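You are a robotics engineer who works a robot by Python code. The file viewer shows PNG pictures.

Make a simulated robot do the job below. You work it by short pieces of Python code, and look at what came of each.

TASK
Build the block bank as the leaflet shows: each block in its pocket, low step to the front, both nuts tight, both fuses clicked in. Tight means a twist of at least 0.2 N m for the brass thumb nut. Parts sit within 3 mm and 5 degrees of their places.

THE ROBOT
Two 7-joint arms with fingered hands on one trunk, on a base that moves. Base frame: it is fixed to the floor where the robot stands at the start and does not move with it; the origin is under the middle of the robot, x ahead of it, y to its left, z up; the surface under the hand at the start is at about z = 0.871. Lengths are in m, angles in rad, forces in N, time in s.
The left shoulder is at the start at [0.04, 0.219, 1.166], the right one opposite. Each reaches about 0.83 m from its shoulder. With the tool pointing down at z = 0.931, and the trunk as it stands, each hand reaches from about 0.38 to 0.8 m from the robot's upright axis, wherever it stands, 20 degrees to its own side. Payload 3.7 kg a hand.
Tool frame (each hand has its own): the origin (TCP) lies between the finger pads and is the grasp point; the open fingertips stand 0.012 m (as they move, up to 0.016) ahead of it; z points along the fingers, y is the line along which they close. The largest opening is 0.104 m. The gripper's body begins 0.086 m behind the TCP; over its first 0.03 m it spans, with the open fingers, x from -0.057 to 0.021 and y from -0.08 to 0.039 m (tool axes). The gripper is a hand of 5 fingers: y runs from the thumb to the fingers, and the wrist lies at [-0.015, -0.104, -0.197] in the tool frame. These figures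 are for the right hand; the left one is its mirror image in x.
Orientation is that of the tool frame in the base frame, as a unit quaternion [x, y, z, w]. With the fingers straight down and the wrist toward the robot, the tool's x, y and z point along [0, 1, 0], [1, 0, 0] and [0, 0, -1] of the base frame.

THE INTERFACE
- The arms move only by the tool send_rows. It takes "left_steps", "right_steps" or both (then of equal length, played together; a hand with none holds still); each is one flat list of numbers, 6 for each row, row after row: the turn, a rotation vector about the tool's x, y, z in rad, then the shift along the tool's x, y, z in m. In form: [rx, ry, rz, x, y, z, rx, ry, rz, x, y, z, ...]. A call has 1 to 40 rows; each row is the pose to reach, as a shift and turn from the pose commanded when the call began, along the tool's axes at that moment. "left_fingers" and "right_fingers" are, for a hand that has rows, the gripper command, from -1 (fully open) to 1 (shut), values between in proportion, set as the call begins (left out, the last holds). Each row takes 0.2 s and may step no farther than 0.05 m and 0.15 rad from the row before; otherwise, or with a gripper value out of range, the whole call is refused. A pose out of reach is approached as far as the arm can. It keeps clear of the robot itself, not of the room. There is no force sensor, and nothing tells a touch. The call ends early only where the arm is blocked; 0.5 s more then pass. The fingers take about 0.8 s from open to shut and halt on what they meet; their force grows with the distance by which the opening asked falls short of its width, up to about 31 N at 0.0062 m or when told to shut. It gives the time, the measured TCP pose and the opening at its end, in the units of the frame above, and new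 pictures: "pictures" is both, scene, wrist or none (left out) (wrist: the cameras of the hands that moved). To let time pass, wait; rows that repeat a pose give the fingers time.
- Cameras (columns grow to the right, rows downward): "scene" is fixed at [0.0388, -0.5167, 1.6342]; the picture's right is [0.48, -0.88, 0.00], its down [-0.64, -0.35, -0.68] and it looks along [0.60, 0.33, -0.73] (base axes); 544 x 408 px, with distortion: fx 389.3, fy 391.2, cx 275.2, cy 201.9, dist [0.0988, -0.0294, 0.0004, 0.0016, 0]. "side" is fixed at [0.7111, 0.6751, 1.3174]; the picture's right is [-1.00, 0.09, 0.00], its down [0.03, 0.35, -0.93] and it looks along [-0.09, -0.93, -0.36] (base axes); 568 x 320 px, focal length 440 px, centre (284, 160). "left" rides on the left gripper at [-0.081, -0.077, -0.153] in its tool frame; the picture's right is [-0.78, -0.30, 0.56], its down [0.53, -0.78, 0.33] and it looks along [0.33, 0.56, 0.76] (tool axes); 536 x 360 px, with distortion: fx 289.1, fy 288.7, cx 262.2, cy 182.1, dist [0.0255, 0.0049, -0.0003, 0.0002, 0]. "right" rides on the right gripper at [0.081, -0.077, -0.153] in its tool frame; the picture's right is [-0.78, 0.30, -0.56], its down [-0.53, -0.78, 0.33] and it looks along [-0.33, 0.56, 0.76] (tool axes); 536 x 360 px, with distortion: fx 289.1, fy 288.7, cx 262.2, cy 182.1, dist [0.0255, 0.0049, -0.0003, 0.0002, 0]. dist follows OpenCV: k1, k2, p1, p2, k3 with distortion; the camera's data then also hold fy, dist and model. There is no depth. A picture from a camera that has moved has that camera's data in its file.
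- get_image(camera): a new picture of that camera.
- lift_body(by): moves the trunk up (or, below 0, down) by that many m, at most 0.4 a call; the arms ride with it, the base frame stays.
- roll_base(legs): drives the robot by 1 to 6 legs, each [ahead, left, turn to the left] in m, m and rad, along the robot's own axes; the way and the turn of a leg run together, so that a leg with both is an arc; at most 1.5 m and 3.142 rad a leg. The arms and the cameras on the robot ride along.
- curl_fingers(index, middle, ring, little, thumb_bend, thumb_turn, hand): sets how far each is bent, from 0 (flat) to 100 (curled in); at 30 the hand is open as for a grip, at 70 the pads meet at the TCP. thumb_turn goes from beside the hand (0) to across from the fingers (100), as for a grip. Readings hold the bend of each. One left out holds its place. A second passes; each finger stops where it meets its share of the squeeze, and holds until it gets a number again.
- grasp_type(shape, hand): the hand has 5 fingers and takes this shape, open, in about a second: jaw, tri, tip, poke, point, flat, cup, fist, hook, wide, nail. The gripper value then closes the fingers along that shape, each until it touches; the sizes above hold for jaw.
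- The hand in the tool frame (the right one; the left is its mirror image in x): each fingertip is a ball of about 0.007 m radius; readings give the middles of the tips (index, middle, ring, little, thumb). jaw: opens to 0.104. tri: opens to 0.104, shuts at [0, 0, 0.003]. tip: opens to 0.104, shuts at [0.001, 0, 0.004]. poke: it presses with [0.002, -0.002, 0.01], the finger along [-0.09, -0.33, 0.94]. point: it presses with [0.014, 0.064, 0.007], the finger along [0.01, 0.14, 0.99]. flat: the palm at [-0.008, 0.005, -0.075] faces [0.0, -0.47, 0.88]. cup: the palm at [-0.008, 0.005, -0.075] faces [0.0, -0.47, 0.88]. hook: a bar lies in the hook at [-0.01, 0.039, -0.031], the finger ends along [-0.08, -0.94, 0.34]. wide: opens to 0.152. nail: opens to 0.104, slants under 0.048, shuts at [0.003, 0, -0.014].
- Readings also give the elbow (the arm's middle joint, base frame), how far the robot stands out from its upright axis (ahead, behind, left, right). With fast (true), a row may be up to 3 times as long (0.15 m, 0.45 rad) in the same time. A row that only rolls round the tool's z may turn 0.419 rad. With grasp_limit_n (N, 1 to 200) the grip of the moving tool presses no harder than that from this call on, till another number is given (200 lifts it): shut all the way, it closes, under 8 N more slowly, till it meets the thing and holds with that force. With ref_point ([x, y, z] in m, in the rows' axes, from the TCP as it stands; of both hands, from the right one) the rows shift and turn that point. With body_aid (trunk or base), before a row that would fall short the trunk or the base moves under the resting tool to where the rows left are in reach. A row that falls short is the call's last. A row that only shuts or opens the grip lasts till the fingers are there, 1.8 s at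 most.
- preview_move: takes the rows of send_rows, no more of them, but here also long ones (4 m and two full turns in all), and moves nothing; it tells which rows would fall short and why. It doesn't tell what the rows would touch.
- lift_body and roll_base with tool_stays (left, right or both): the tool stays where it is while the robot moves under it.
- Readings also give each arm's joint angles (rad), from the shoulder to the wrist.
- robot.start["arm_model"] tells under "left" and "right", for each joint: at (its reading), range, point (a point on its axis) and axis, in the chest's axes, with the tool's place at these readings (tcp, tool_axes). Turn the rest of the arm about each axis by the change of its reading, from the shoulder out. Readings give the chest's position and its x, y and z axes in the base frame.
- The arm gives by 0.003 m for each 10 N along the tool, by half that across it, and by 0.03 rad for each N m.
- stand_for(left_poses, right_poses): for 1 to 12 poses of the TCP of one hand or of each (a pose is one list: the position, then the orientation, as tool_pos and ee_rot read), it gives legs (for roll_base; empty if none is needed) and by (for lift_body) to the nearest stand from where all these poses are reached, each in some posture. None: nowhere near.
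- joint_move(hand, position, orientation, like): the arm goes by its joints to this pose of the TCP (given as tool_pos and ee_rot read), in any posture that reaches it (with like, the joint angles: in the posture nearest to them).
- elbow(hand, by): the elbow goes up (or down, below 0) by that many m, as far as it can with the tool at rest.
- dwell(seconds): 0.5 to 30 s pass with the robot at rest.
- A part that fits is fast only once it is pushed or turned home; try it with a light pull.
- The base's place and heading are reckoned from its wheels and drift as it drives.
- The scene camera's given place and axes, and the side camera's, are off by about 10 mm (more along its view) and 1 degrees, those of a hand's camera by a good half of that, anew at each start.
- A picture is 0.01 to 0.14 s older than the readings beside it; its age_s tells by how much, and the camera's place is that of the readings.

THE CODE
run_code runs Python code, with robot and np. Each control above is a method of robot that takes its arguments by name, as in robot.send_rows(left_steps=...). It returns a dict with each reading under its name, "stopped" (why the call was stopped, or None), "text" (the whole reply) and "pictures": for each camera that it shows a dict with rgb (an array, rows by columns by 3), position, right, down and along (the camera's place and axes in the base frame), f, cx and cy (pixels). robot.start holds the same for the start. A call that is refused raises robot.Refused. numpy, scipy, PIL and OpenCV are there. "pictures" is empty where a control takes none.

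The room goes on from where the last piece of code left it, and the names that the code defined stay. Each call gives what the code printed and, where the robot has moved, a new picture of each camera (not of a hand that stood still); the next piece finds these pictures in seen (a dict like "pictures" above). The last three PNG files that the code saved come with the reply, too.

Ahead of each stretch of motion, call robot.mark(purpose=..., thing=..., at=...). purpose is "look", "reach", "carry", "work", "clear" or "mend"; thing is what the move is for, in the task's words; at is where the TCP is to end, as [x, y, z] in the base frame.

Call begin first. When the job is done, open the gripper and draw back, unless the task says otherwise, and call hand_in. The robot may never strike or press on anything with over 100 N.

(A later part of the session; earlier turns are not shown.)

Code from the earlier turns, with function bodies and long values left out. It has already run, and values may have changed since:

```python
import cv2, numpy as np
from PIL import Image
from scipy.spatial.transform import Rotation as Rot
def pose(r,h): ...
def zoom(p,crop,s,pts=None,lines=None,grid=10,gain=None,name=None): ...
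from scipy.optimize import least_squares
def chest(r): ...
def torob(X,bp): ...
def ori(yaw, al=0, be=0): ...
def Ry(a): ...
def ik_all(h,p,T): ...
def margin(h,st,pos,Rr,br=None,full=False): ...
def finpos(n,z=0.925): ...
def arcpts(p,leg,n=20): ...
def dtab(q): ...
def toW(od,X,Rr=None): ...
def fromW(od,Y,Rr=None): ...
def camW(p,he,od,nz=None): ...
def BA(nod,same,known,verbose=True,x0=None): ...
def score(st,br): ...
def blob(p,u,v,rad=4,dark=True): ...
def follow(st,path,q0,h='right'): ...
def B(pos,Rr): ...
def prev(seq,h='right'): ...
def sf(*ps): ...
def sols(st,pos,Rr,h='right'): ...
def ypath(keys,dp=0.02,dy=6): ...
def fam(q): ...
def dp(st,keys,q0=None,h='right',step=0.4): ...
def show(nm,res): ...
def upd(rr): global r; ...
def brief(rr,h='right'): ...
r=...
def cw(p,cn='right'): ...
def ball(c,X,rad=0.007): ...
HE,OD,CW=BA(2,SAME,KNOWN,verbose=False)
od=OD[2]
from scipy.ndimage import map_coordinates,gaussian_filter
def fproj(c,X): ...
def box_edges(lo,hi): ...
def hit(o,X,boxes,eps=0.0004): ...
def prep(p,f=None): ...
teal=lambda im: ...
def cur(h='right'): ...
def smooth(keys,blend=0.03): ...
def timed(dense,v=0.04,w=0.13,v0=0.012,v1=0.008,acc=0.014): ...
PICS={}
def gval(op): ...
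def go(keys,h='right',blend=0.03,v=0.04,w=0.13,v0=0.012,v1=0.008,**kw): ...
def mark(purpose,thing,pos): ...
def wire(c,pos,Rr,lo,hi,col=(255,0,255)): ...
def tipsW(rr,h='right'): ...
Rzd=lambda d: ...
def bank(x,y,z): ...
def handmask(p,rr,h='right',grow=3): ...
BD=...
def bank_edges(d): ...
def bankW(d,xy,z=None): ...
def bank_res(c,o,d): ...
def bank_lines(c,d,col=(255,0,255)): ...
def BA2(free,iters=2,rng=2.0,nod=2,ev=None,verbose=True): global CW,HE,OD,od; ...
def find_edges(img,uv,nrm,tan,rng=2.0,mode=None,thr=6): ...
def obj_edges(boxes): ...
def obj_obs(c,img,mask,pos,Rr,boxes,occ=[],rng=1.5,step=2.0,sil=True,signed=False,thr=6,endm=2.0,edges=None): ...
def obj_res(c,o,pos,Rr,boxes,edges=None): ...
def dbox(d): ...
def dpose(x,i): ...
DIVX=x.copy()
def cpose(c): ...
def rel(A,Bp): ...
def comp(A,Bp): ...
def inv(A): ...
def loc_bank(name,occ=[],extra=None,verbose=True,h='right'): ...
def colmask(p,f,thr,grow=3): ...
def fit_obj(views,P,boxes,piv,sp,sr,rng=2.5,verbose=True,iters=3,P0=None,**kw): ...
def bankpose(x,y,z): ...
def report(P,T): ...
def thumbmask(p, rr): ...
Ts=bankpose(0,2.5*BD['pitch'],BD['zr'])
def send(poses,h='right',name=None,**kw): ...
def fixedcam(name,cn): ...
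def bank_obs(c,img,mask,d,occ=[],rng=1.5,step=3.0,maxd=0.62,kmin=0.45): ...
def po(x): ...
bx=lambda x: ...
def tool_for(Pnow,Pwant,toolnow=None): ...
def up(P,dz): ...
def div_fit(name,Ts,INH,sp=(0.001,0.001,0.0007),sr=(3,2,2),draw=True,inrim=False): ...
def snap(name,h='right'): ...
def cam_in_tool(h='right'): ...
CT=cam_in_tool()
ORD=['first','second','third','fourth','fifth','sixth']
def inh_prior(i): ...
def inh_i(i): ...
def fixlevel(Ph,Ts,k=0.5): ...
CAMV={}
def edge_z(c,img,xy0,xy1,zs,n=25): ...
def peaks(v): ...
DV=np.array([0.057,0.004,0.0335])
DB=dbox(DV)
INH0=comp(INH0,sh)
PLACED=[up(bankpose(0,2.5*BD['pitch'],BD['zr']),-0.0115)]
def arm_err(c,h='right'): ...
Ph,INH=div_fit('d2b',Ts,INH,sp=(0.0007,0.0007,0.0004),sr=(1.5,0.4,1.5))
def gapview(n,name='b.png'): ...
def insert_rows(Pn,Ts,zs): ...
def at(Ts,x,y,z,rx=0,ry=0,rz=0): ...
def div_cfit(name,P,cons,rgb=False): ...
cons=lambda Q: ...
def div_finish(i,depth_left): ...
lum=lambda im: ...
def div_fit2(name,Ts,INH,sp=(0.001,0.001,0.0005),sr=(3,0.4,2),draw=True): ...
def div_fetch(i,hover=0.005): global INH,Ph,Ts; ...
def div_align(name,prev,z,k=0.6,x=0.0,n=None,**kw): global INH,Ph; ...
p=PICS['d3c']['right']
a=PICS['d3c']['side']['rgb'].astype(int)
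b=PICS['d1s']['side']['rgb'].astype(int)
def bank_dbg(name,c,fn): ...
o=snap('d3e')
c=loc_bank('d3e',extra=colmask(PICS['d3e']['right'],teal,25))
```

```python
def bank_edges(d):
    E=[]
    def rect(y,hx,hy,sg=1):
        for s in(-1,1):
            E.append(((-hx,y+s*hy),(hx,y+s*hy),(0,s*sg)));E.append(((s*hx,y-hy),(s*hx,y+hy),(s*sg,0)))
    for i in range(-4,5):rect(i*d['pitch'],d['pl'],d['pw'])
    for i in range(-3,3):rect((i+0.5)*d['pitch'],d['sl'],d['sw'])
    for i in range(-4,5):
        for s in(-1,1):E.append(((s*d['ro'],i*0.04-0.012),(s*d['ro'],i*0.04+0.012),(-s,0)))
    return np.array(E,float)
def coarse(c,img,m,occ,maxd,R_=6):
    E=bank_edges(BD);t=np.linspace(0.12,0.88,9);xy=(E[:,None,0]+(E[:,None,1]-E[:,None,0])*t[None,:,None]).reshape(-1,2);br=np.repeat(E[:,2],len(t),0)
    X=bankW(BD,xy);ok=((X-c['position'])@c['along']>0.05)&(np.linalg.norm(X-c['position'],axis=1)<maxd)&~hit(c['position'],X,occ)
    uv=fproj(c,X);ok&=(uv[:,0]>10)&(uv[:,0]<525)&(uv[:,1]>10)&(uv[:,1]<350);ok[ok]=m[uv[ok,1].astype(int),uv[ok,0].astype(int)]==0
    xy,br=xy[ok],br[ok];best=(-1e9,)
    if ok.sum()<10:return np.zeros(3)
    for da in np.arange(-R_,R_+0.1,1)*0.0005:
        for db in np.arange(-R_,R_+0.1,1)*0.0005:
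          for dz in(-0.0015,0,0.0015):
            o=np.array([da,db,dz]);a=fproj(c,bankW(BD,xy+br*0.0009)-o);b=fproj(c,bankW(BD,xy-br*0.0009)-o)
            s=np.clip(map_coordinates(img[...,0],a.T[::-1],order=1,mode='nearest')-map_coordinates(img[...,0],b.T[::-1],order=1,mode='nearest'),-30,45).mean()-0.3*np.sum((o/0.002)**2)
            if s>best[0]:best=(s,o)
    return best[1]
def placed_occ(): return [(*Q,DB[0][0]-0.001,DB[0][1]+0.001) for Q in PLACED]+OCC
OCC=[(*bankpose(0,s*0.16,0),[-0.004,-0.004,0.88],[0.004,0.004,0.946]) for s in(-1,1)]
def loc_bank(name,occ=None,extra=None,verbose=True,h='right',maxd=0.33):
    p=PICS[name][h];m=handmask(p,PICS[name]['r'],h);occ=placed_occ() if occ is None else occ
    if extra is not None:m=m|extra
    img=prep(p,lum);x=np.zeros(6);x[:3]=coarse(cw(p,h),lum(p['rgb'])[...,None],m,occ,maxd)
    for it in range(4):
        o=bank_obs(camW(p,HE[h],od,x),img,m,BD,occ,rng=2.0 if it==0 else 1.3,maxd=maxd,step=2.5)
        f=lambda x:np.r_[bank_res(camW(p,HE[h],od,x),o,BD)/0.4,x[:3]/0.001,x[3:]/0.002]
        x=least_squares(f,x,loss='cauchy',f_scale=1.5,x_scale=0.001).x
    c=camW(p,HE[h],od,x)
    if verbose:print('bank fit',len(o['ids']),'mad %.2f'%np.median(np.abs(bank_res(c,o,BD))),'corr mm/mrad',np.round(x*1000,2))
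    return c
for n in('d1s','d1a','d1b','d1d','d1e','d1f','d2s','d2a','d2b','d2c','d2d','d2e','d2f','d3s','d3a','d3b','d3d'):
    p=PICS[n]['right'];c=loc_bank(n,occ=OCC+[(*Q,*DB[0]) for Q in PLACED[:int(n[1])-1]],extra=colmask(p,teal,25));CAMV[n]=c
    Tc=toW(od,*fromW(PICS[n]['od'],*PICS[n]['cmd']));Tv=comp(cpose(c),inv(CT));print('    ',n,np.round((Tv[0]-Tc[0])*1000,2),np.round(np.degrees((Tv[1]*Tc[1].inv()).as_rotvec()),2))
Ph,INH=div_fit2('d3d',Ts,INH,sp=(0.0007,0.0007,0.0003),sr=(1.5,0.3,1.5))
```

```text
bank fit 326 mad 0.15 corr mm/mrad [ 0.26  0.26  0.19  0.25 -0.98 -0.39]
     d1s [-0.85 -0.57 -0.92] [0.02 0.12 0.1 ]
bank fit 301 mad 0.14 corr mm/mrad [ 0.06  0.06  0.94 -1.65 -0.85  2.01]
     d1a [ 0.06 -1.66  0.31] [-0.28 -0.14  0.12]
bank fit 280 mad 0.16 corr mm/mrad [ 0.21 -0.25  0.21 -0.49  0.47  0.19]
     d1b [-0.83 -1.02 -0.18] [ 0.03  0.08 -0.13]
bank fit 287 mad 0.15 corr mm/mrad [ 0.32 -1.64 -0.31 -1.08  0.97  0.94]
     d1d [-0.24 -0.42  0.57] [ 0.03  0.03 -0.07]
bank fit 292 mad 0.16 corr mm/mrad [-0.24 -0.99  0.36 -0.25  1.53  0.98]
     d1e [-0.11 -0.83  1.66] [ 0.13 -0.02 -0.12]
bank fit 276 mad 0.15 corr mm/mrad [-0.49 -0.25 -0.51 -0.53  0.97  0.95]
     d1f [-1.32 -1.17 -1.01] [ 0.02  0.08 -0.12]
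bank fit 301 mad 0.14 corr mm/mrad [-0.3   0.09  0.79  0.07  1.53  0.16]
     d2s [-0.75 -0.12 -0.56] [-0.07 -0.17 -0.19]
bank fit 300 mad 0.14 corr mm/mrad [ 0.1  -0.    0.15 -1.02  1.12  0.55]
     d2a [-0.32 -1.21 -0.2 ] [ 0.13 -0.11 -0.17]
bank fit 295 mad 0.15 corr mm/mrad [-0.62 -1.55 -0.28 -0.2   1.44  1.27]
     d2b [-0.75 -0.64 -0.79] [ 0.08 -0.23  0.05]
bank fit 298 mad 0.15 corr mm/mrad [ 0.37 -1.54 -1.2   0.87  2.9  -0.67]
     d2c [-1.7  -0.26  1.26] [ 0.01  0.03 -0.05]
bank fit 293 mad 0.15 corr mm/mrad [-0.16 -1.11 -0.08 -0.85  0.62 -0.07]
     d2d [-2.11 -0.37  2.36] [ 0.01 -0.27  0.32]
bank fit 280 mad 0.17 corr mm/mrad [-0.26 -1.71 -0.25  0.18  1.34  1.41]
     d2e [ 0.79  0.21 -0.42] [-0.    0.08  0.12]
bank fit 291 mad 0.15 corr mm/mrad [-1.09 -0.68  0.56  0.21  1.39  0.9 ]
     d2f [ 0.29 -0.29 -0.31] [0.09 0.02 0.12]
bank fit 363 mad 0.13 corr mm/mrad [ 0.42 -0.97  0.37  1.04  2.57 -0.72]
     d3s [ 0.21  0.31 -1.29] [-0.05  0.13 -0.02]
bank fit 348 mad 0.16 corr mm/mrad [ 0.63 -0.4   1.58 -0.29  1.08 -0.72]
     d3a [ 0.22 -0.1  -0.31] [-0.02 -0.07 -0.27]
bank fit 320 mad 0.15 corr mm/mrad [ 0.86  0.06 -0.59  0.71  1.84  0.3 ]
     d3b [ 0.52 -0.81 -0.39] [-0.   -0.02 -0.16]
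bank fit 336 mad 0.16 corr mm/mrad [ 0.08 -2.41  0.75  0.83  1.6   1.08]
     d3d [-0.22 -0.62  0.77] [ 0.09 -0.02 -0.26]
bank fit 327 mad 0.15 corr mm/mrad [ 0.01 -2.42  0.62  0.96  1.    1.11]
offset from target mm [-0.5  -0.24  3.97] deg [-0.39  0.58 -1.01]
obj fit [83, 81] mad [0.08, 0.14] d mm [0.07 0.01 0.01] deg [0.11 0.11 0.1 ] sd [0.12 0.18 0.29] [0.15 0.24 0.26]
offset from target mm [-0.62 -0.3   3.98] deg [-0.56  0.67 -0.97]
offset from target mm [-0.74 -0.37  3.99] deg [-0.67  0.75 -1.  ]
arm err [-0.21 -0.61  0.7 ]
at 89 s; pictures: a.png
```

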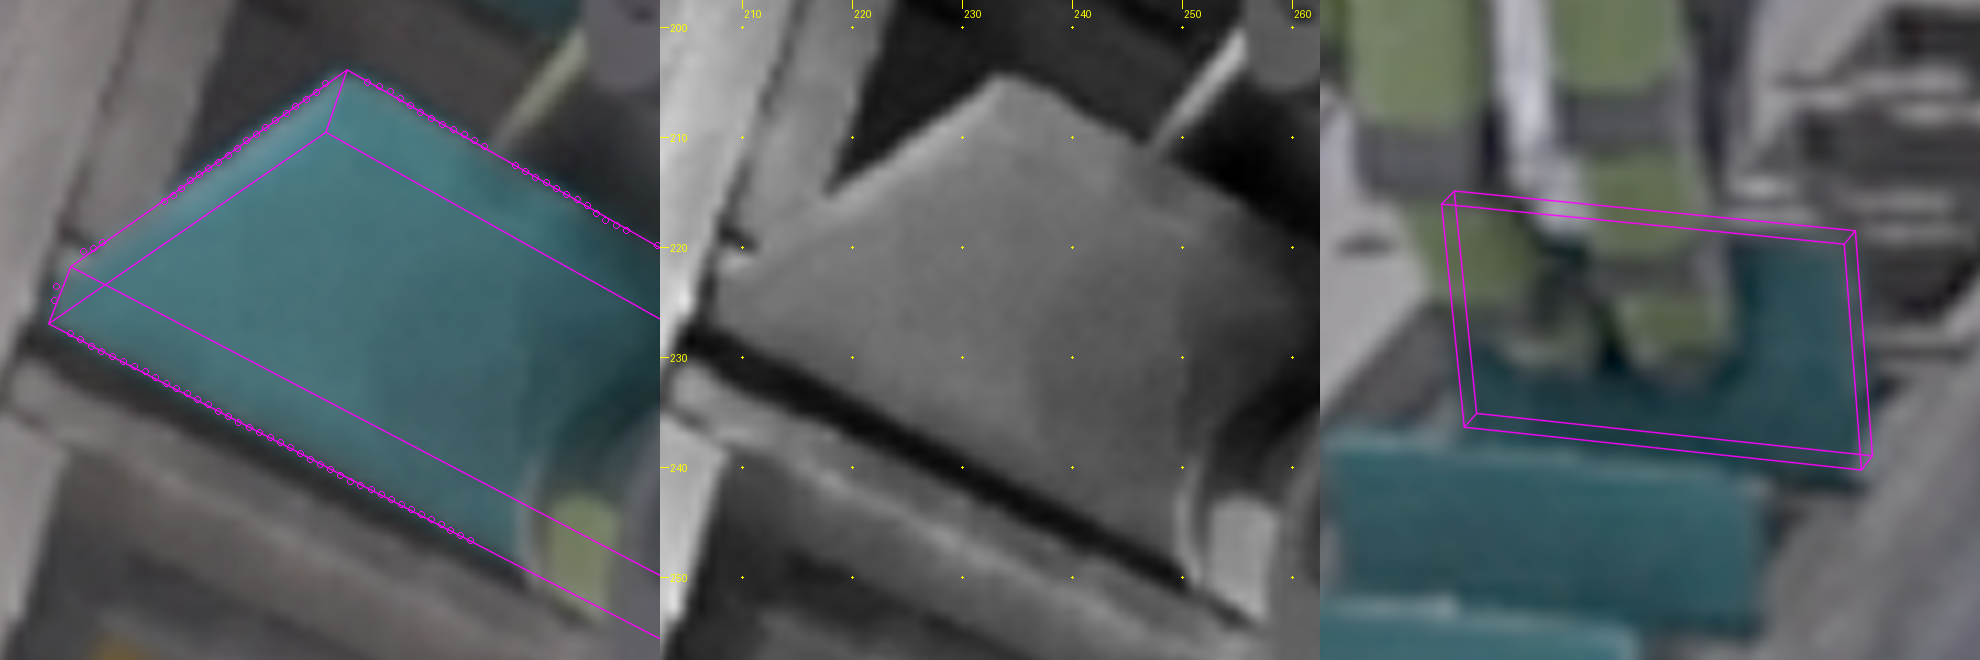

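```python
ERR=np.array([-0.0003,-0.00055,-0.0001])
def div_insert(name,Pn,zs=(0.0015,0.0002,-0.0015,-0.004)):
    global Ph
    send(insert_rows(Pn,Ts,zs),name=name)
    c=loc_bank(name,extra=colmask(PICS[name]['right'],teal,25));CAMV[name]=c;print('arm err',np.round(arm_err(c)*1000,2),r['right_fingertips'])
    Ph,I2=div_fit(name,Ts,INH,sp=(0.001,0.001,0.001),sr=(2,3,2));return I2
I2=div_insert('d3f',at(Ts,-0.45,-0.05,2.8,-0.4,0.4,-0.9))
```

```text
t 89.9 rows 4 W [0.7865 0.1263 0.92  ] err mm [-2.  -1.   1.6] deg [-0.1   0.24 -0.03] gap 0.002 q [2.183, 0.864, 2.063, 1.197, 1.321, 1.374, 0.859] chest 1.1648
bank fit 321 mad 0.15 corr mm/mrad [ 0.93 -0.36  1.01  1.14  0.3  -0.57]
arm err [-1.02 -0.77  2.38] [[0.008, 0.0045, 0.003], [-0.0087, 0.0061, 0.0029], [-0.0249, -0.0047, -0.0654], [-0.0362, -0.007, -0.0711], [-0.0012, -0.0078, 0.002]]
bank fit 321 mad 0.15 corr mm/mrad [ 0.93 -0.36  1.01  1.14  0.3  -0.57]
obj fit [65, 21, 10] mad [0.12, 0.37, 0.17] d mm [ 0.17  0.89 -0.68] deg [-0.23 -4.03  0.07] sd [0.16 0.28 0.54] [1.24 0.7  0.49]
offset from target mm [ 0.51  0.25 -1.76] deg [-0.62 -3.5   0.17]
at 90 s; pictures: scene, right, side, a.png
```

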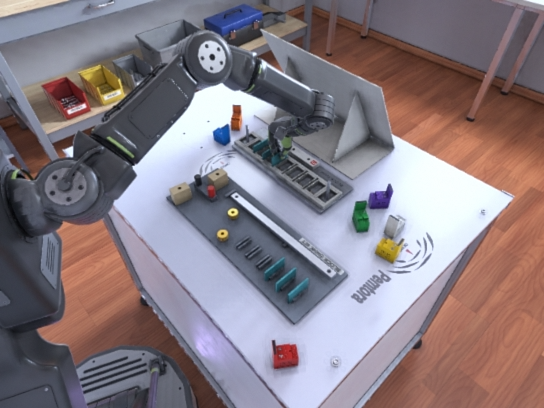

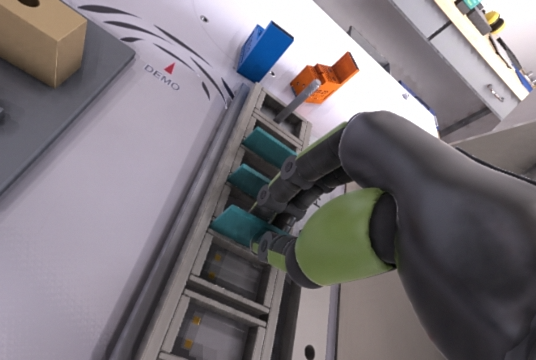

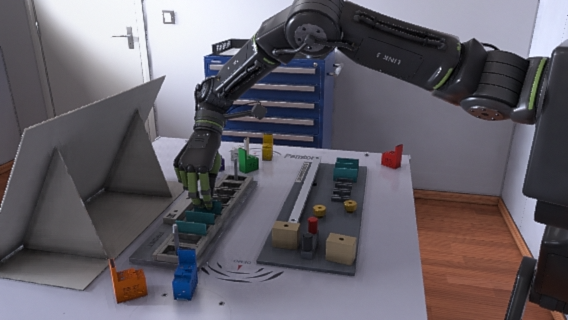

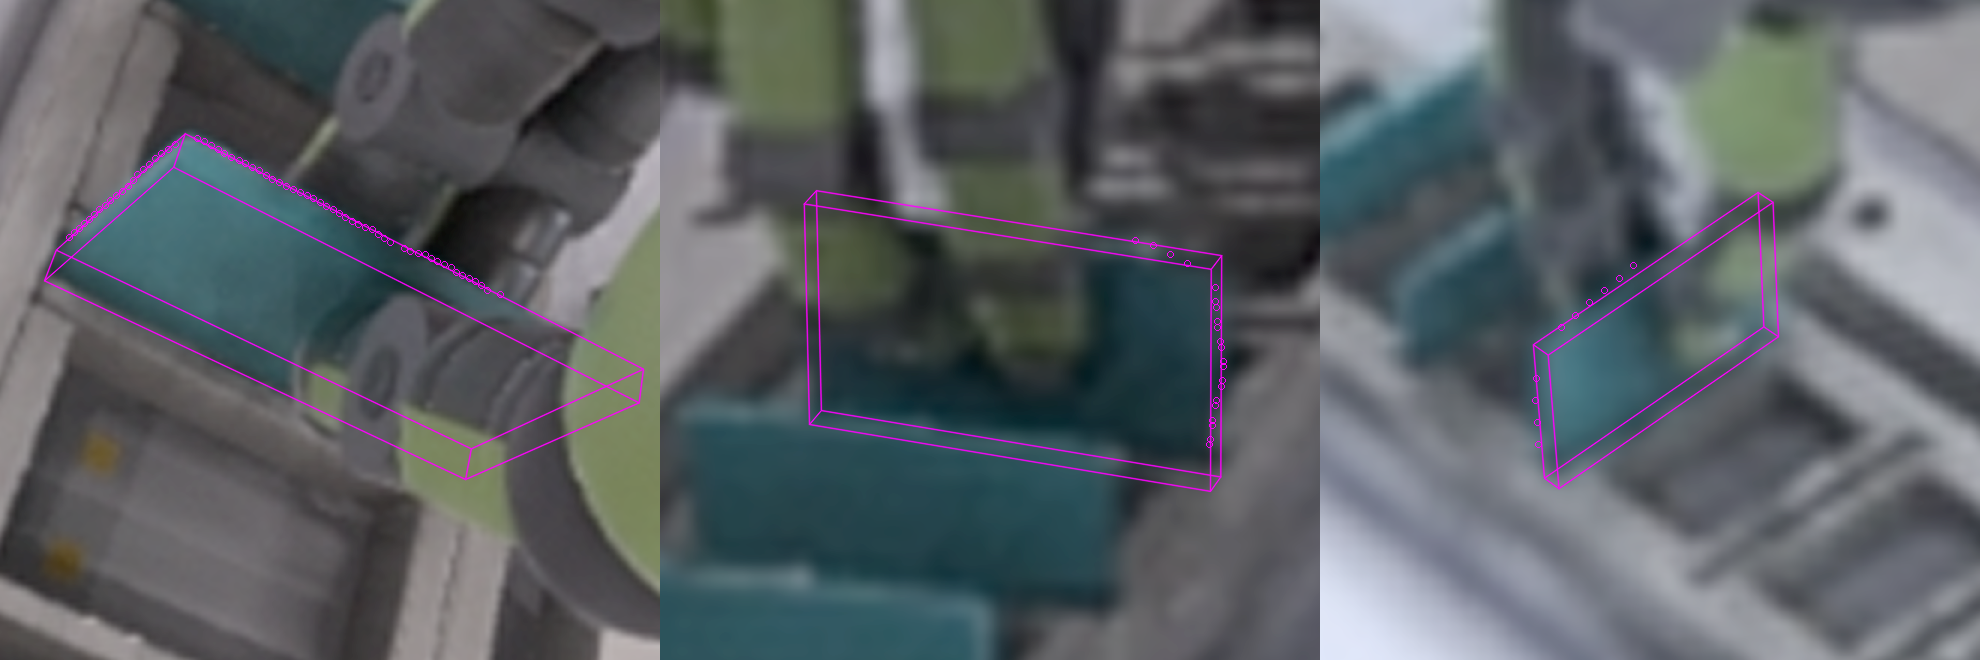

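```python
def div_unjam(name,prev,Pm,th0):
    e=arm_err(CAMV[prev]);Pn=(Pm[0]+ERR-e,Pm[1]);s=28.5*np.sin(np.radians(-th0))
    send([tool_for(Pn,w_) for w_ in[at(Ts,0.0,0,0.9-s,0,th0),at(Ts,-1.0,0,0.8-s*0.8,0,th0*0.8),at(Ts,-1.1,0,-0.3-s*0.5,0,th0*0.5),at(Ts,-0.9,0,-2.5,0,th0*0.3),at(Ts,-0.8,0,-4.0,0,th0*0.3)]],name=name)
    c=loc_bank(name,extra=colmask(PICS[name]['right'],teal,25));CAMV[name]=c;print('arm err',np.round(arm_err(c)*1000,2),r['right_fingertips'])
    return div_fit(name,Ts,rel(cpose(CAMV[prev]),Pm),sp=(0.001,0.001,0.001),sr=(2,3,2))
mark('mend','third divider',cur()[0]-[0,0,0.003])
Ph,I2=div_unjam('d3g','d3f',at(Ts,0.5,0.1,-1.76,0,-3.5,0.15),-3.5)
```

```text
t 91.4 rows 5 W [0.7873 0.1277 0.9184] err mm [-0.3  0.8 -0.2] deg [-0.03 -0.12  0.06] gap 0.0019 q [2.161, 0.878, 2.077, 1.155, 1.306, 1.4, 0.909] chest 1.1659
bank fit 324 mad 0.15 corr mm/mrad [-0.3  -1.65 -0.09  0.09  0.88 -0.23]
arm err [ 0.2   0.14 -0.06] [[0.008, 0.0045, 0.003], [-0.0087, 0.0061, 0.0029], [-0.0249, -0.0047, -0.0654], [-0.0362, -0.007, -0.0711], [-0.0012, -0.0078, 0.002]]
bank fit 324 mad 0.15 corr mm/mrad [-0.3  -1.65 -0.09  0.09  0.88 -0.23]
obj fit [66, 13, 12] mad [0.1, 0.18, 0.15] d mm [ 0.39  0.07 -0.09] deg [-2.16  2.05 -0.36] sd [0.15 0.26 0.54] [1.32 0.74 0.57]
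offset from target mm [-0.54 -0.1  -4.04] deg [-2.23  0.69 -0.25]
at 91 s; pictures: scene, side, a.png
```

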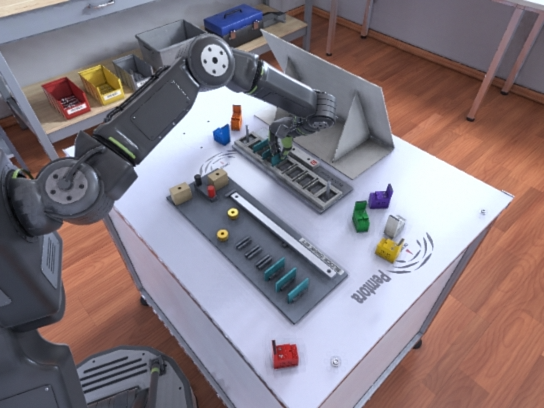

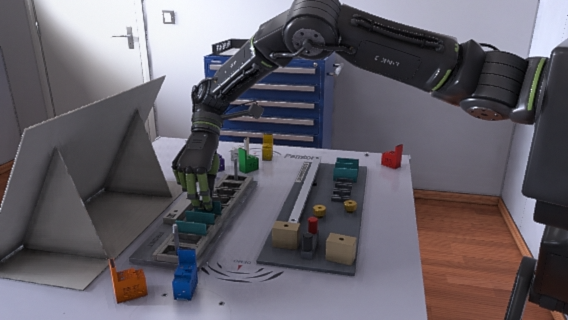

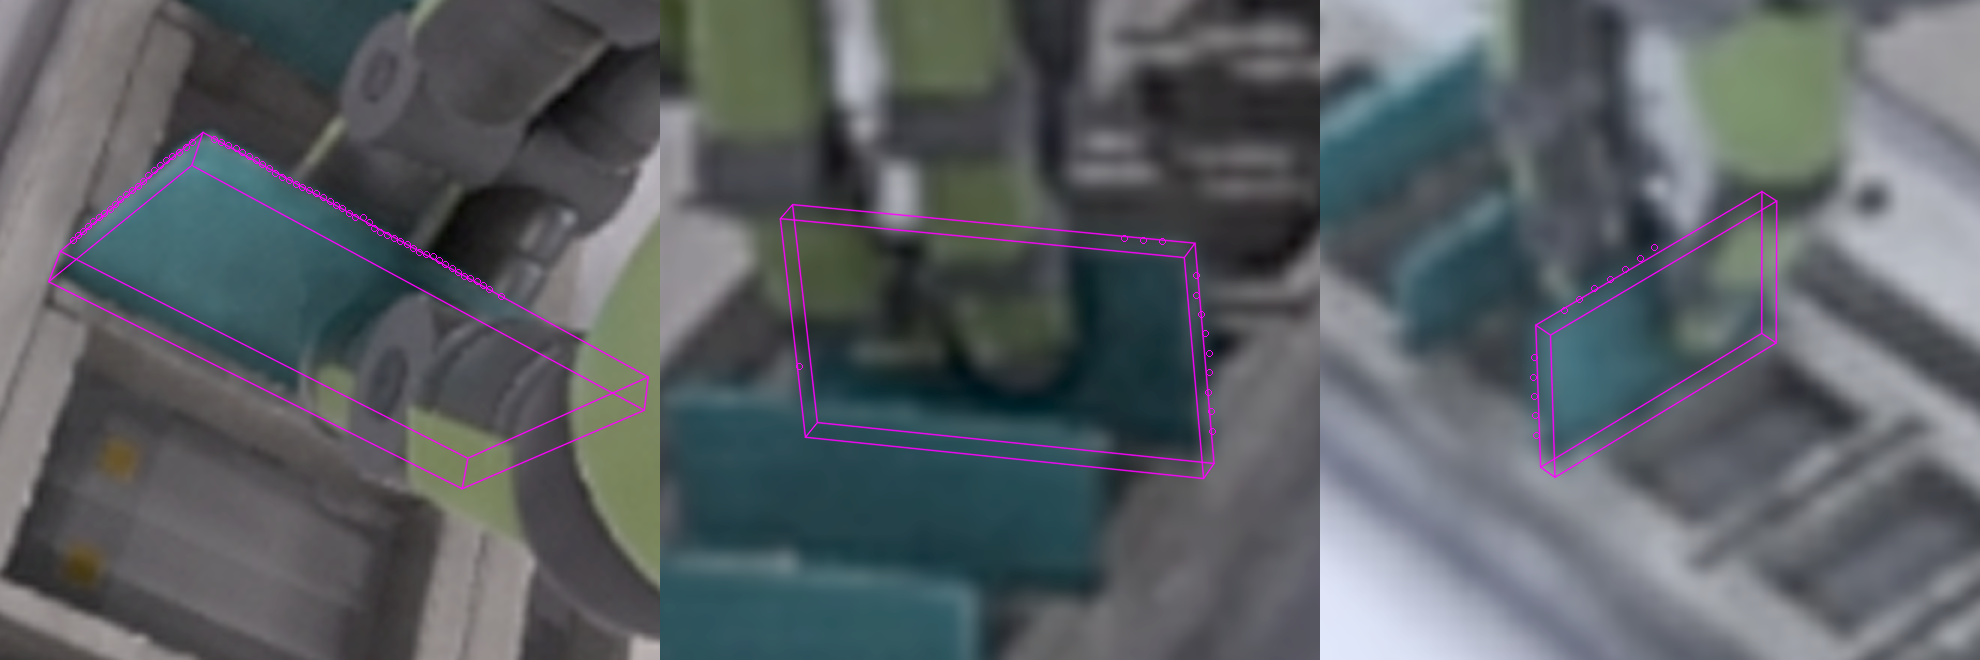

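```python
def cmdcam(name,h='right'):
    Tc=toW(od,*fromW(PICS[name]['od'],*PICS[name]['cmd']));P=comp((Tc[0]+ERR,Tc[1]),CT);q=dict(PICS[name][h]);q['position']=P[0];q['right'],q['down'],q['along']=P[1].as_matrix().T;return q
def tray_div(name,i):
    """divider i in the picture before the pinch: returns its pose in the camera frame"""
    c=cmdcam(name);p=PICS[name]['right'];g=dpose(DIVX,i);P=(np.r_[(g[0]+g[1].apply([0,0,0.025]))[:2],0.9137-DV[2]],Rzd(-0.6))
    occ=[(*P,[-0.021,s*0.0045-0.003,-0.002],[0.021,s*0.0045+0.003,0.007]) for s in(-1,1)]
    Pf,O=fit_obj([(c,prep(p,teal),handmask(p,PICS[name]['r'],grow=0)*0+np.pad(np.ones((122,300),np.uint8),((238,0),(236,0))),occ)],P,DB,[0,0,0.025],[0.002,0.002,0.0003],[1,0.2,0.7],rng=4,signed=True,thr=4,step=1.5)
    return rel(cpose(c),Pf)
LEAN=Rot.from_rotvec(np.radians([-4.2,0,0.5]))
def div_fetch(i,hover=0.0055):
    global Ts,Ph,INH
    P=dpose(DIVX,i);g=P[0]+P[1].apply([0,0,0.025]);g=np.array([g[0],g[1]-0.0003,0.9068]);Rg=ori(89.5)
    nm=ORD[i]+' divider';p0,R0_=cur()
    mark('reach',nm,g)
    keys=([(p0+[0,0,0.947-p0[2]],R0_)] if p0[2]<0.94 else [])+[(g+[0,0,0.045],Rg),(g,Rg)]
    go(keys,blend=0.018,v0=0.012,fing=gval(0.015),name='d%dg0'%(i+1))
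    I0=tray_div('d%dg0'%(i+1),i)
    send([cur()],fing=1,limit=10,name='d%dg1'%(i+1));print(r['right_fingertips'])
    d=rel(INH0,I0)[0];print('vs first',d*1000);Ii=comp(INH0,(np.array([d[0]+0.0005,0,d[2]]),Rot.identity()))
    Ts=bankpose(0,(2.5-i)*BD['pitch'],BD['zr'])
    T=comp(at(Ts,0.3,0,hover*1000,0,-2.5),inv(comp(CT,Ii)));T=(T[0]-ERR,T[1])
    mark('carry',nm,T[0]-[0,0,0.016])
    go([(g+[0,0,0.043],Rg),(np.r_[T[0][:2],0.955],T[1]),T],blend=0.02,v0=0.008,v1=0.006,name='d%ds'%(i+1));print(r['right_fingertips'])
    Ph,INH=div_fit2('d%ds'%(i+1),Ts,Ii)
mark('carry','third divider',cur()[0]-[0,0,0.007])
div_finish(2,0.0068)
div_fetch(3)
```

```text
t 92.3 rows 2 W [0.7879 0.1276 0.9114] err mm [ 0.2  0.6 -0.4] deg [-0.03 -0.12  0.06] gap 0.0019 q [2.149, 0.885, 2.094, 1.154, 1.307, 1.391, 0.902] chest 1.1659
t 93.6 rows 1 W [0.7876 0.1279 0.911 ] err mm [-0.1  0.9 -0.8] deg [-0.03 -0.12  0.06] gap 0.0174 q [2.147, 0.887, 2.094, 1.152, 1.307, 1.391, 0.902] chest 1.1659
t 96.8 rows 14 W [ 0.5304 -0.124   0.9079] err mm [-1.  -2.   1.1] deg [ 0.08  0.24 -0.  ] gap 0.0176 q [2.559, 1.096, 1.229, 1.831, 1.159, 1.569, -0.145] chest 1.1651
obj fit [31] mad [0.15] d mm [ 0.68 -3.83 -0.06] deg [ 1.11 -0.09 -0.28] sd [0.16 0.21 0.31] [0.45 0.22 0.5 ]
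t 98.1 rows 1 W [ 0.5306 -0.1241  0.9082] err mm [-0.8 -2.   1.4] deg [-0.03  0.23 -0.  ] gap 0.0 q [2.559, 1.096, 1.229, 1.833, 1.159, 1.569, -0.145] chest 1.1651
[[0.0089, 0.006, 0.0039], [-0.0091, 0.0057, 0.0049], [-0.0254, -0.007, -0.0577], [-0.0357, -0.0078, -0.0639], [-0.0002, -0.009, 0.0026]]
vs first [ 0.1643 -1.9675 -0.2822]
t 101.2 rows 13 W [0.7856 0.0849 0.9281] err mm [ 1.  -1.   1.2] deg [-0.04  0.27 -0.11] gap 0.0 q [2.286, 0.908, 1.955, 1.236, 1.299, 1.395, 0.74] chest 1.1641
[[0.0089, 0.006, 0.0039], [-0.009, 0.0047, 0.0049], [-0.025, -0.0051, -0.065], [-0.0369, -0.0047, -0.0707], [-0.0002, -0.009, 0.0026]]
bank fit 301 mad 0.14 corr mm/mrad [-0.13  0.02  0.23 -1.62  3.17 -0.69]
offset from target mm [ 0.93 -2.55  6.64] deg [ 2.3  -2.44 -4.55]
obj fit [72, 73] mad [0.1, 0.1] d mm [-0.37 -2.68 -0.29] deg [ 2.13 -0.24 -4.52] sd [0.22 0.39 0.6 ] [0.22 0.29 0.35]
offset from target mm [ 0.88 -2.55  6.63] deg [ 2.09 -2.45 -4.5 ]
offset from target mm [ 0.68 -2.58  6.67] deg [ 1.96 -2.23 -4.32]
arm err [ 0.64 -1.18  1.33]
at 101 s; pictures: scene, right, side, a.png
```

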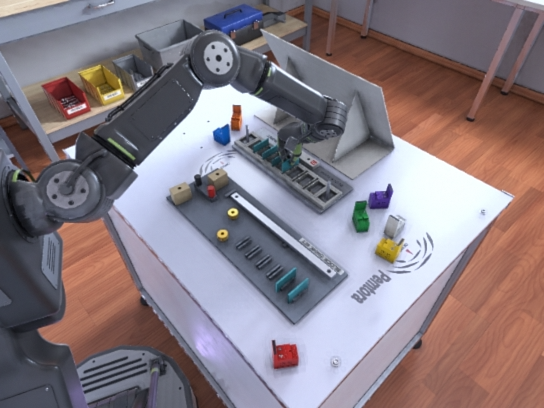

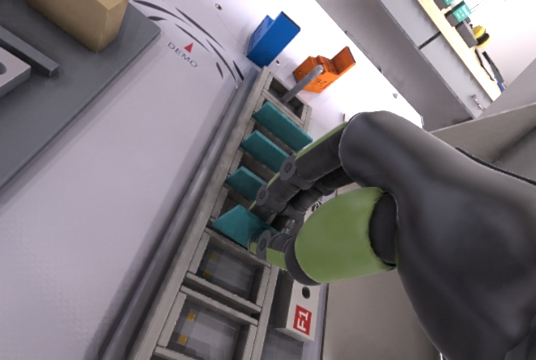

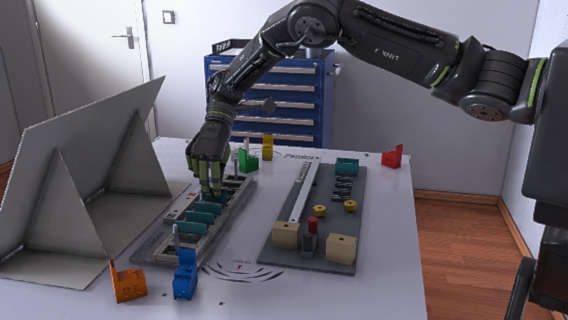

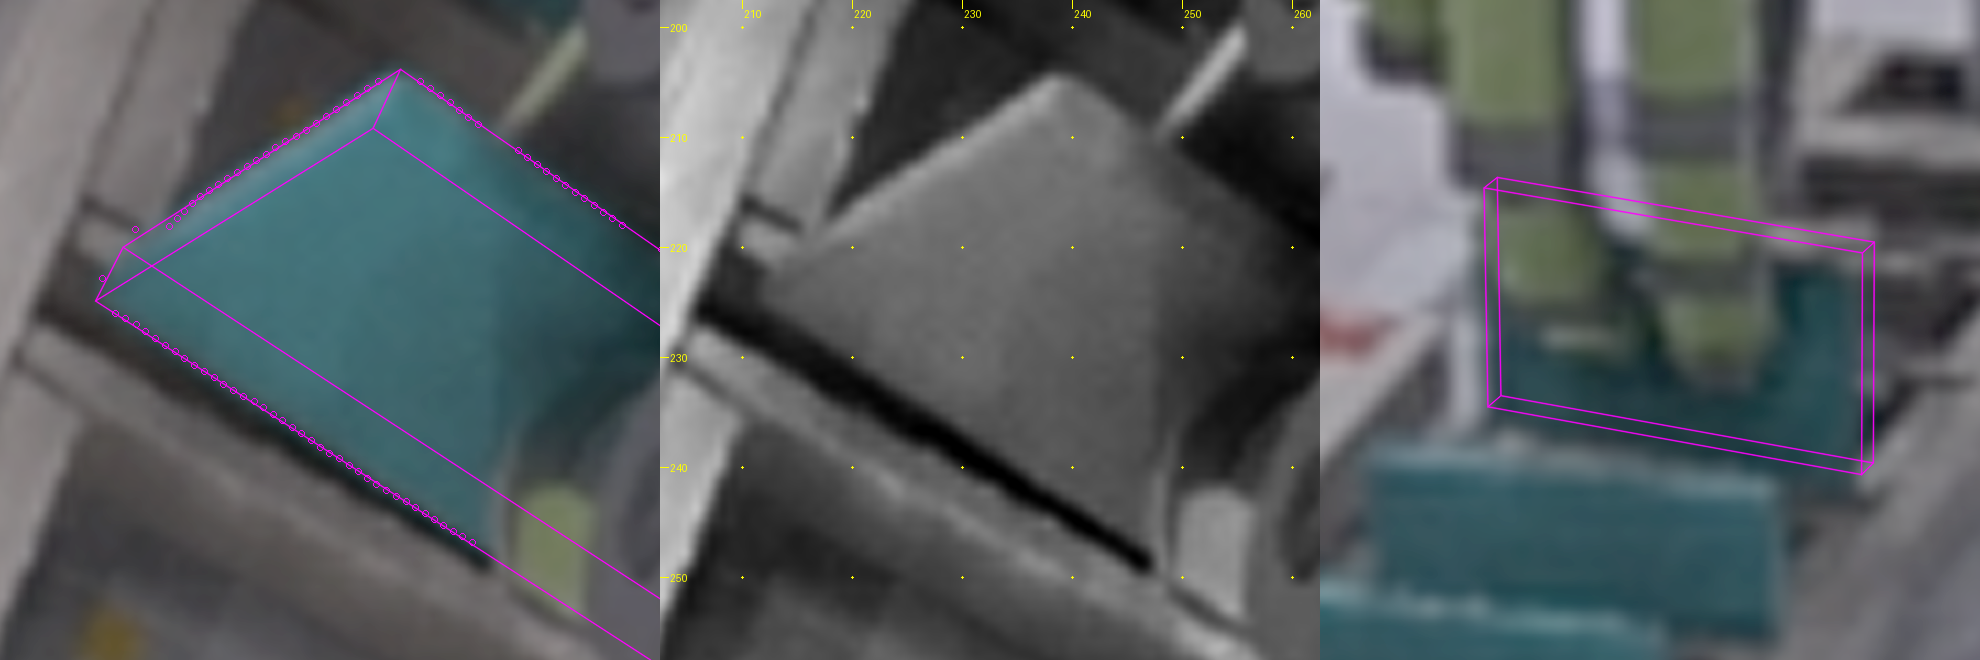

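```python
import inspect
names=[k for k,v in globals().items() if callable(v) and hasattr(v,'__code__') and not k.startswith('_')]
Pa,Ia=div_fit('d4s',Ts,INH,sp=(.001,.001,.002),sr=(2,2,2))
```

```text
bank fit 301 mad 0.14 corr mm/mrad [-0.13  0.02  0.23 -1.62  3.17 -0.69]
obj fit [86, 16, 17] mad [0.09, 0.36, 0.2] d mm [ 0.78  1.04 -1.96] deg [-0.19 -0.58 -0.62] sd [0.15 0.29 0.44] [0.22 0.43 0.43]
offset from target mm [ 1.83 -1.62  4.79] deg [ 1.76 -2.8  -4.96]
at 101 s; pictures: a.png
```

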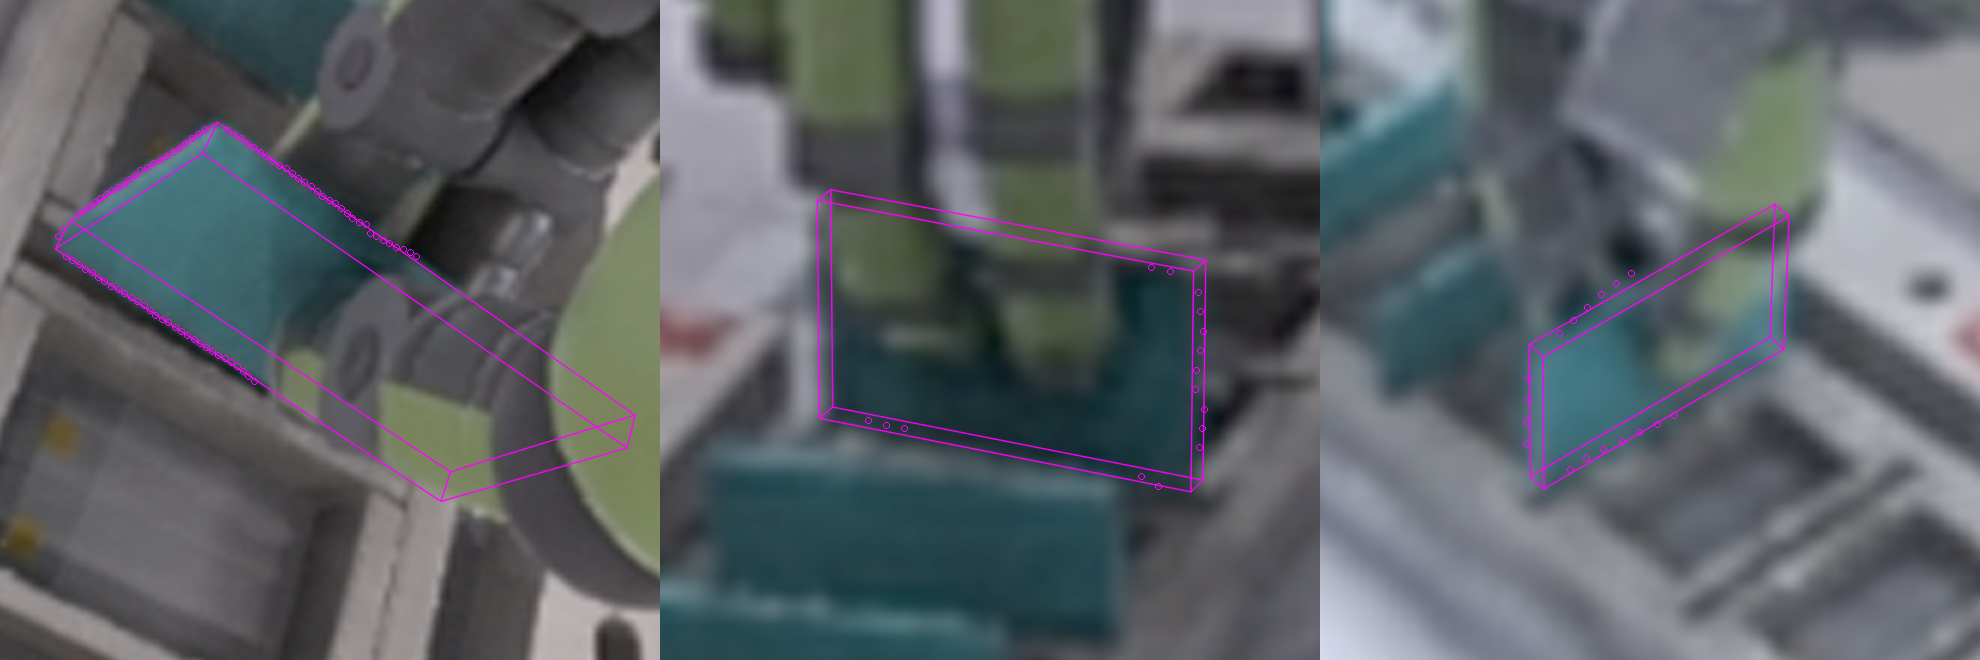

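```python
cs=fixedcam('d4s','side');cc=fixedcam('d4s','scene');c=CAMV['d4s'];p=PICS['d4s']['right']
def ov(cam,P,hw,s,boxes=DB,extra=[],gain=0.6,ctr=None):
    u,v=fproj(cam,np.array([P[0]+[0,0,0.015] if ctr is None else ctr]))[0].astype(int)
    L=[l for bx_ in boxes for l in wire(cam,*P,*bx_)]+extra
    return np.array(zoom(cam,(u-hw,v-hw,u+hw,v+hw),s,lines=L,gain=gain,grid=0))
ex=lambda cam:[l for Q in PLACED for l in wire(cam,*Q,*DB[0],col=(255,255,0))]
ims=[ov(cs,Pa,50,9,extra=ex(cs),ctr=PLACED[2][0]+[0,0,0.03]),ov(cc,Pa,45,10,extra=ex(cc),ctr=PLACED[2][0]+[0,0,0.03])]
Image.fromarray(np.hstack(ims)).save('a.png')
zoom(p,(150,110,330,290),6,lines=wire(c,*Pa,*DB[0])+ex(c)+bank_lines(c,BD,(0,255,0)),gain=0.7,grid=0,name='b.png')
```

```text
at 101 s; pictures: a.png, b.png
```

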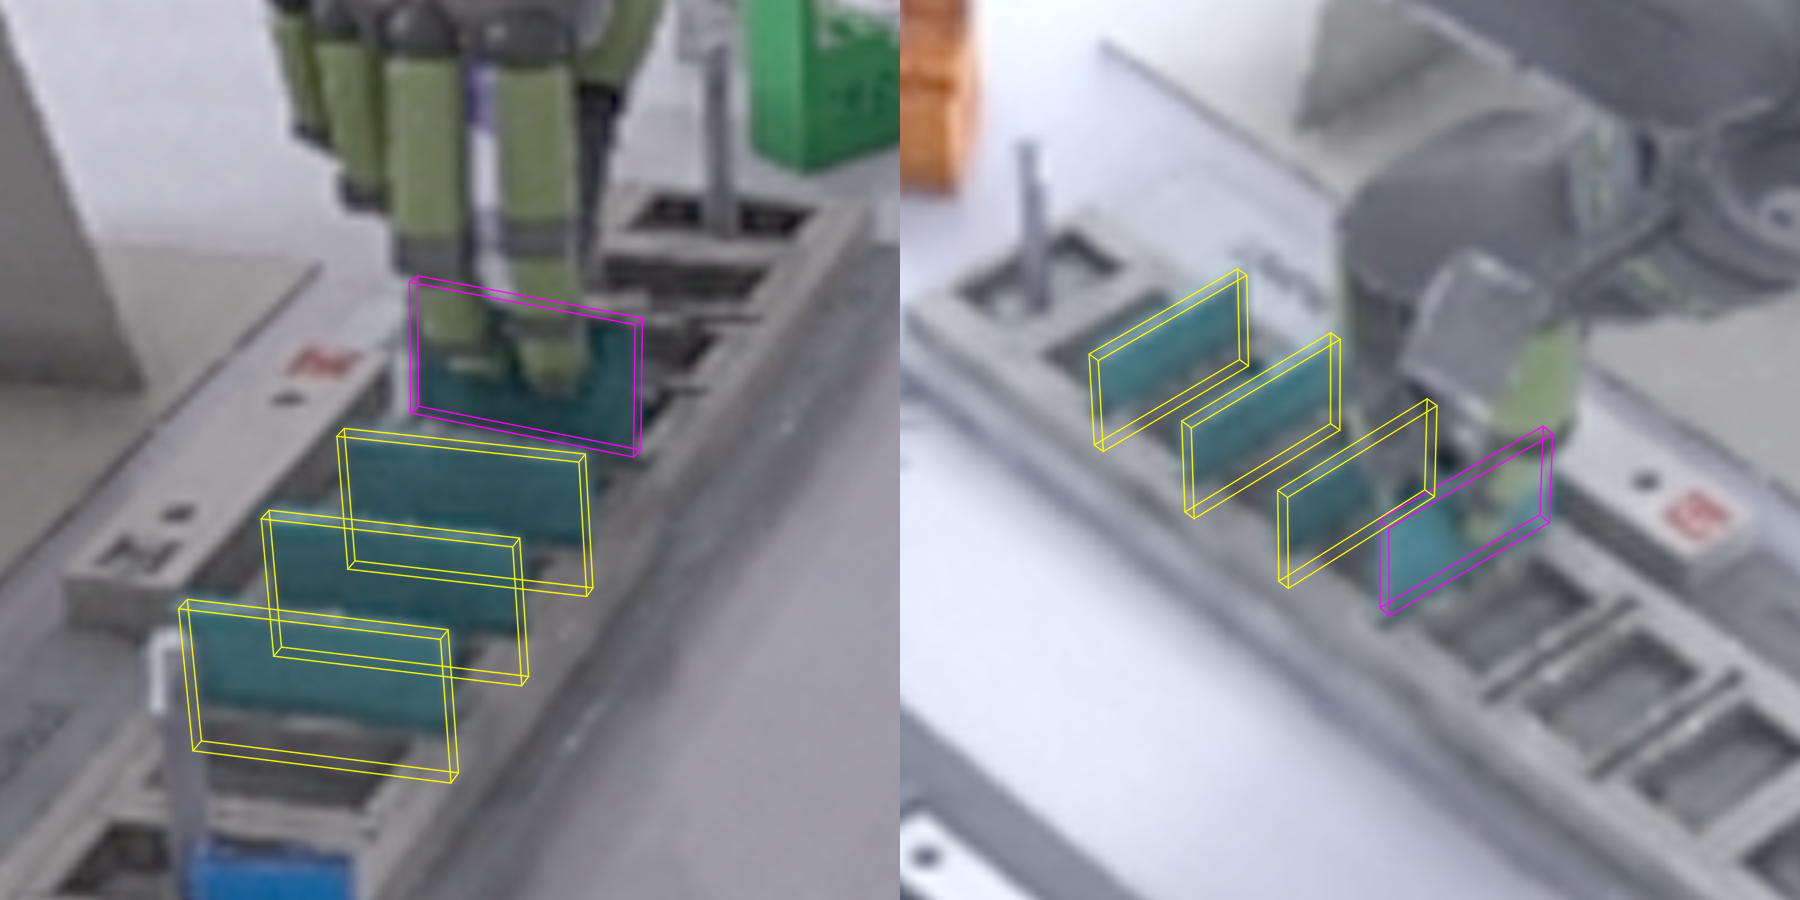

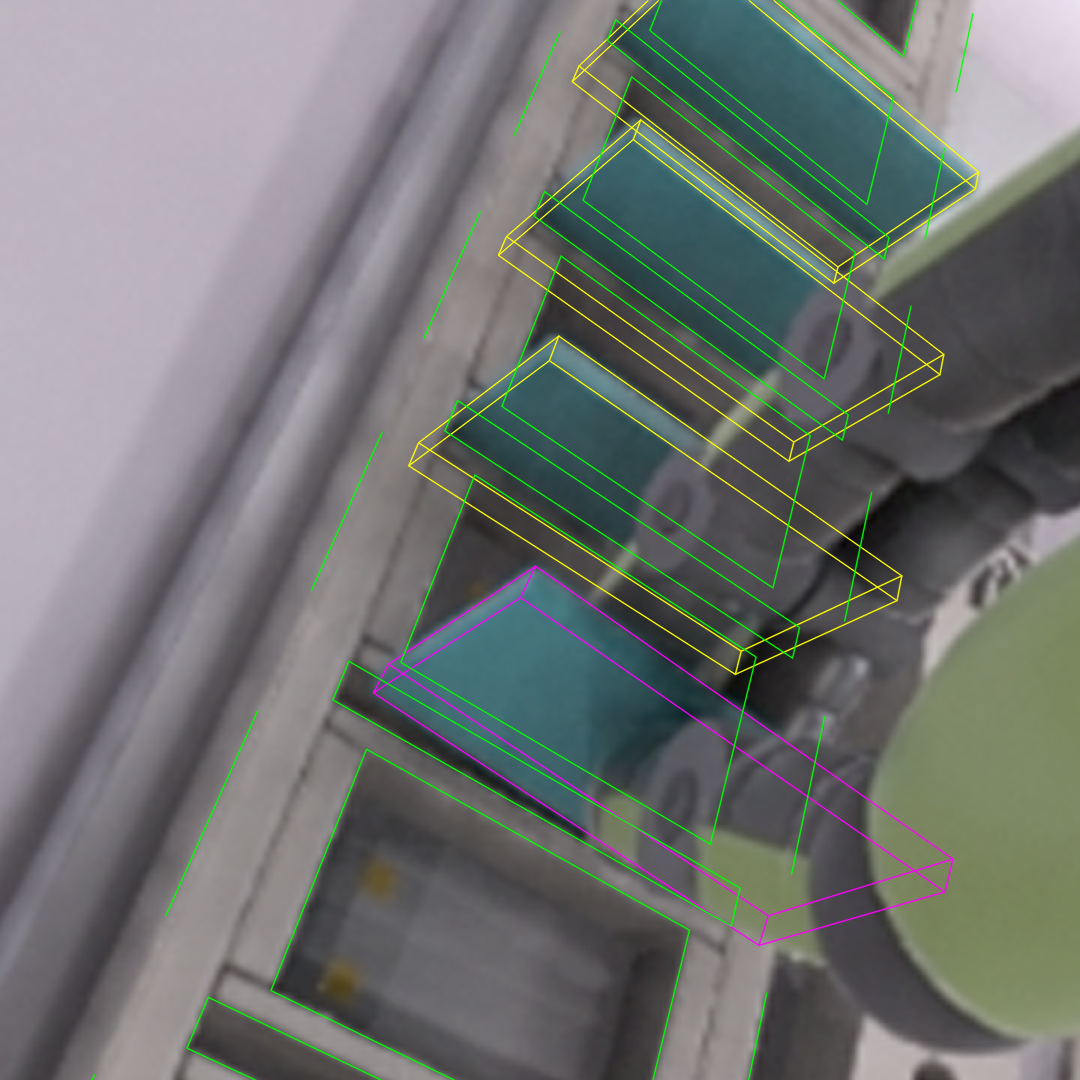

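```python
for n in ['d1s','d2s','d3s','d4s']:
    if n in CAMV:
        T=comp(cpose(CAMV[n]),inv(CT));print(n,T[0],PICS[n]['r']['right_fingertips'])
T=comp(cpose(CAMV['d4s']),inv(CT));print('in tool',rel(T,Pa)[0]*1000,rel(T,Ph)[0]*1000,'first',comp(CT,INH0)[0]*1000)
for n in ['d1g1','d2g1','d3g1','d4g0','d4g1']:
    if n in PICS: print(n,PICS[n]['cmd'][0],toW(od,*pose(PICS[n]['r'],'right'))[0])
print([k for k in PICS])
```

```text
d1s [0.7871 0.206  0.9291] [[0.0079, 0.0048, 0.004], [-0.0087, 0.0057, 0.0043], [-0.0255, -0.005, -0.0661], [-0.0368, -0.0055, -0.0707], [-0.0005, -0.0082, 0.0017]]
d2s [0.7859 0.1653 0.9238] [[0.0079, 0.0037, 0.0047], [-0.0095, 0.0042, 0.0043], [-0.026, -0.0048, -0.0657], [-0.0375, -0.0048, -0.07], [0.0003, -0.009, 0.0035]]
d3s [0.7906 0.1263 0.9258] [[0.0065, 0.0061, 0.0032], [-0.0116, 0.0044, 0.0028], [-0.0249, -0.0047, -0.0654], [-0.0362, -0.007, -0.0711], [-0.0014, -0.0082, 0.0015]]
d4s [0.7852 0.0847 0.9282] [[0.0089, 0.006, 0.0039], [-0.009, 0.0047, 0.0049], [-0.025, -0.0051, -0.065], [-0.0369, -0.0047, -0.0707], [-0.0002, -0.009, 0.0026]]
in tool [-2.1243 -1.6051 28.7809] [-1.0602 -2.4375 26.7872] first [-0.7919 -0.5144 26.427 ]
d1g1 [ 0.532  -0.0143  0.907 ] [ 0.5332 -0.0149  0.9067]
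d2g1 [ 0.5323 -0.0512  0.907 ] [ 0.5304 -0.052   0.9081]
d3g1 [ 0.5329 -0.0862  0.9068] [ 0.5343 -0.0855  0.9067]
d4g0 [ 0.5315 -0.1221  0.9068] [ 0.5304 -0.124   0.9079]
d4g1 [ 0.5315 -0.1221  0.9068] [ 0.5306 -0.1241  0.9082]
['d1h', 'd1g0', 'd1g1', 'd1s', 'd1a', 'd1b', 'd1c', 'd1d', 'd1e', 'd1f', 'd2g0', 'd2g1', 'd2s', 'd2a', 'd2b', 'd2c', 'd2d', 'd2e', 'd2f', 'd3g0', 'd3g1', 'd3s', 'd3a', 'd3b', 'd3c', 'd3d', 'd3e', 'd3f', 'd3g', 'd4g0', 'd4g1', 'd4s']
at 101 s; pictures: none, as the robot has not moved
```

```python
def mixp(A,Bp,k):
    d,Rr=rel(A,Bp);return comp(A,(d*k,Rot.from_rotvec(Rr.as_rotvec()*k)))
Pm=mixp(Ph,Pa,0.7);report(Pm,Ts);INH=rel(cpose(CAMV['d4s']),Pm)
e=arm_err(CAMV['d4s']);Pn=(Pm[0]+0.6*(ERR-e),Pm[1])
T=tool_for(Pn,at(Ts,0.0,0,3.3,0,-2.5))
go([T],v=0.006,w=0.06,name='d4a');print(r['right_fingertips'])
Ph,I1=div_fit2('d4a',Ts,INH,sp=(0.0007,0.0007,0.0003),sr=(1.5,0.3,1.5))
import shutil;shutil.copy('a.png','b.png')
Pa,Ia=div_fit('d4a',Ts,I1,sp=(.001,.001,.001),sr=(2,2,2))
```

```text
offset from target mm [ 1.49 -1.91  5.35] deg [ 1.82 -2.63 -4.77]
t 102.0 rows 2 W [0.7835 0.0884 0.926 ] err mm [-0.2  0.3  0.4] deg [0.01 0.17 0.01] gap 0.0 q [2.251, 0.904, 1.979, 1.194, 1.251, 1.417, 0.724] chest 1.1641
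[[0.0089, 0.006, 0.0039], [-0.0094, 0.0045, 0.0037], [-0.0247, -0.0043, -0.0666], [-0.0369, -0.0047, -0.0707], [0.0013, -0.0086, 0.0029]]
bank fit 303 mad 0.16 corr mm/mrad [ 0.46 -0.44  1.12  1.51  9.13 -5.11]
offset from target mm [0.39 0.38 3.53] deg [ 0.87 -2.59 -1.58]
obj fit [67, 71] mad [0.11, 0.15] d mm [ 0.04  0.04 -0.04] deg [ 0.47 -0.45 -1.59] sd [0.11 0.2  0.29] [0.17 0.35 0.37]
offset from target mm [0.39 0.27 3.53] deg [ 0.61 -2.7  -1.8 ]
offset from target mm [0.11 0.18 3.53] deg [ 0.34 -2.34 -1.64]
arm err [ 0.43 -0.78  0.76]
bank fit 303 mad 0.16 corr mm/mrad [ 0.46 -0.44  1.12  1.51  9.13 -5.11]
obj fit [85, 24, 16] mad [0.13, 0.52, 0.11] d mm [-0.06 -0.37  0.69] deg [ 0.73 -0.78  0.01] sd [0.16 0.36 0.55] [0.23 0.48 0.46]
offset from target mm [0.33 0.08 4.23] deg [ 1.05 -3.13 -1.62]
at 102 s; pictures: scene, right, side, b.png, a.png
```

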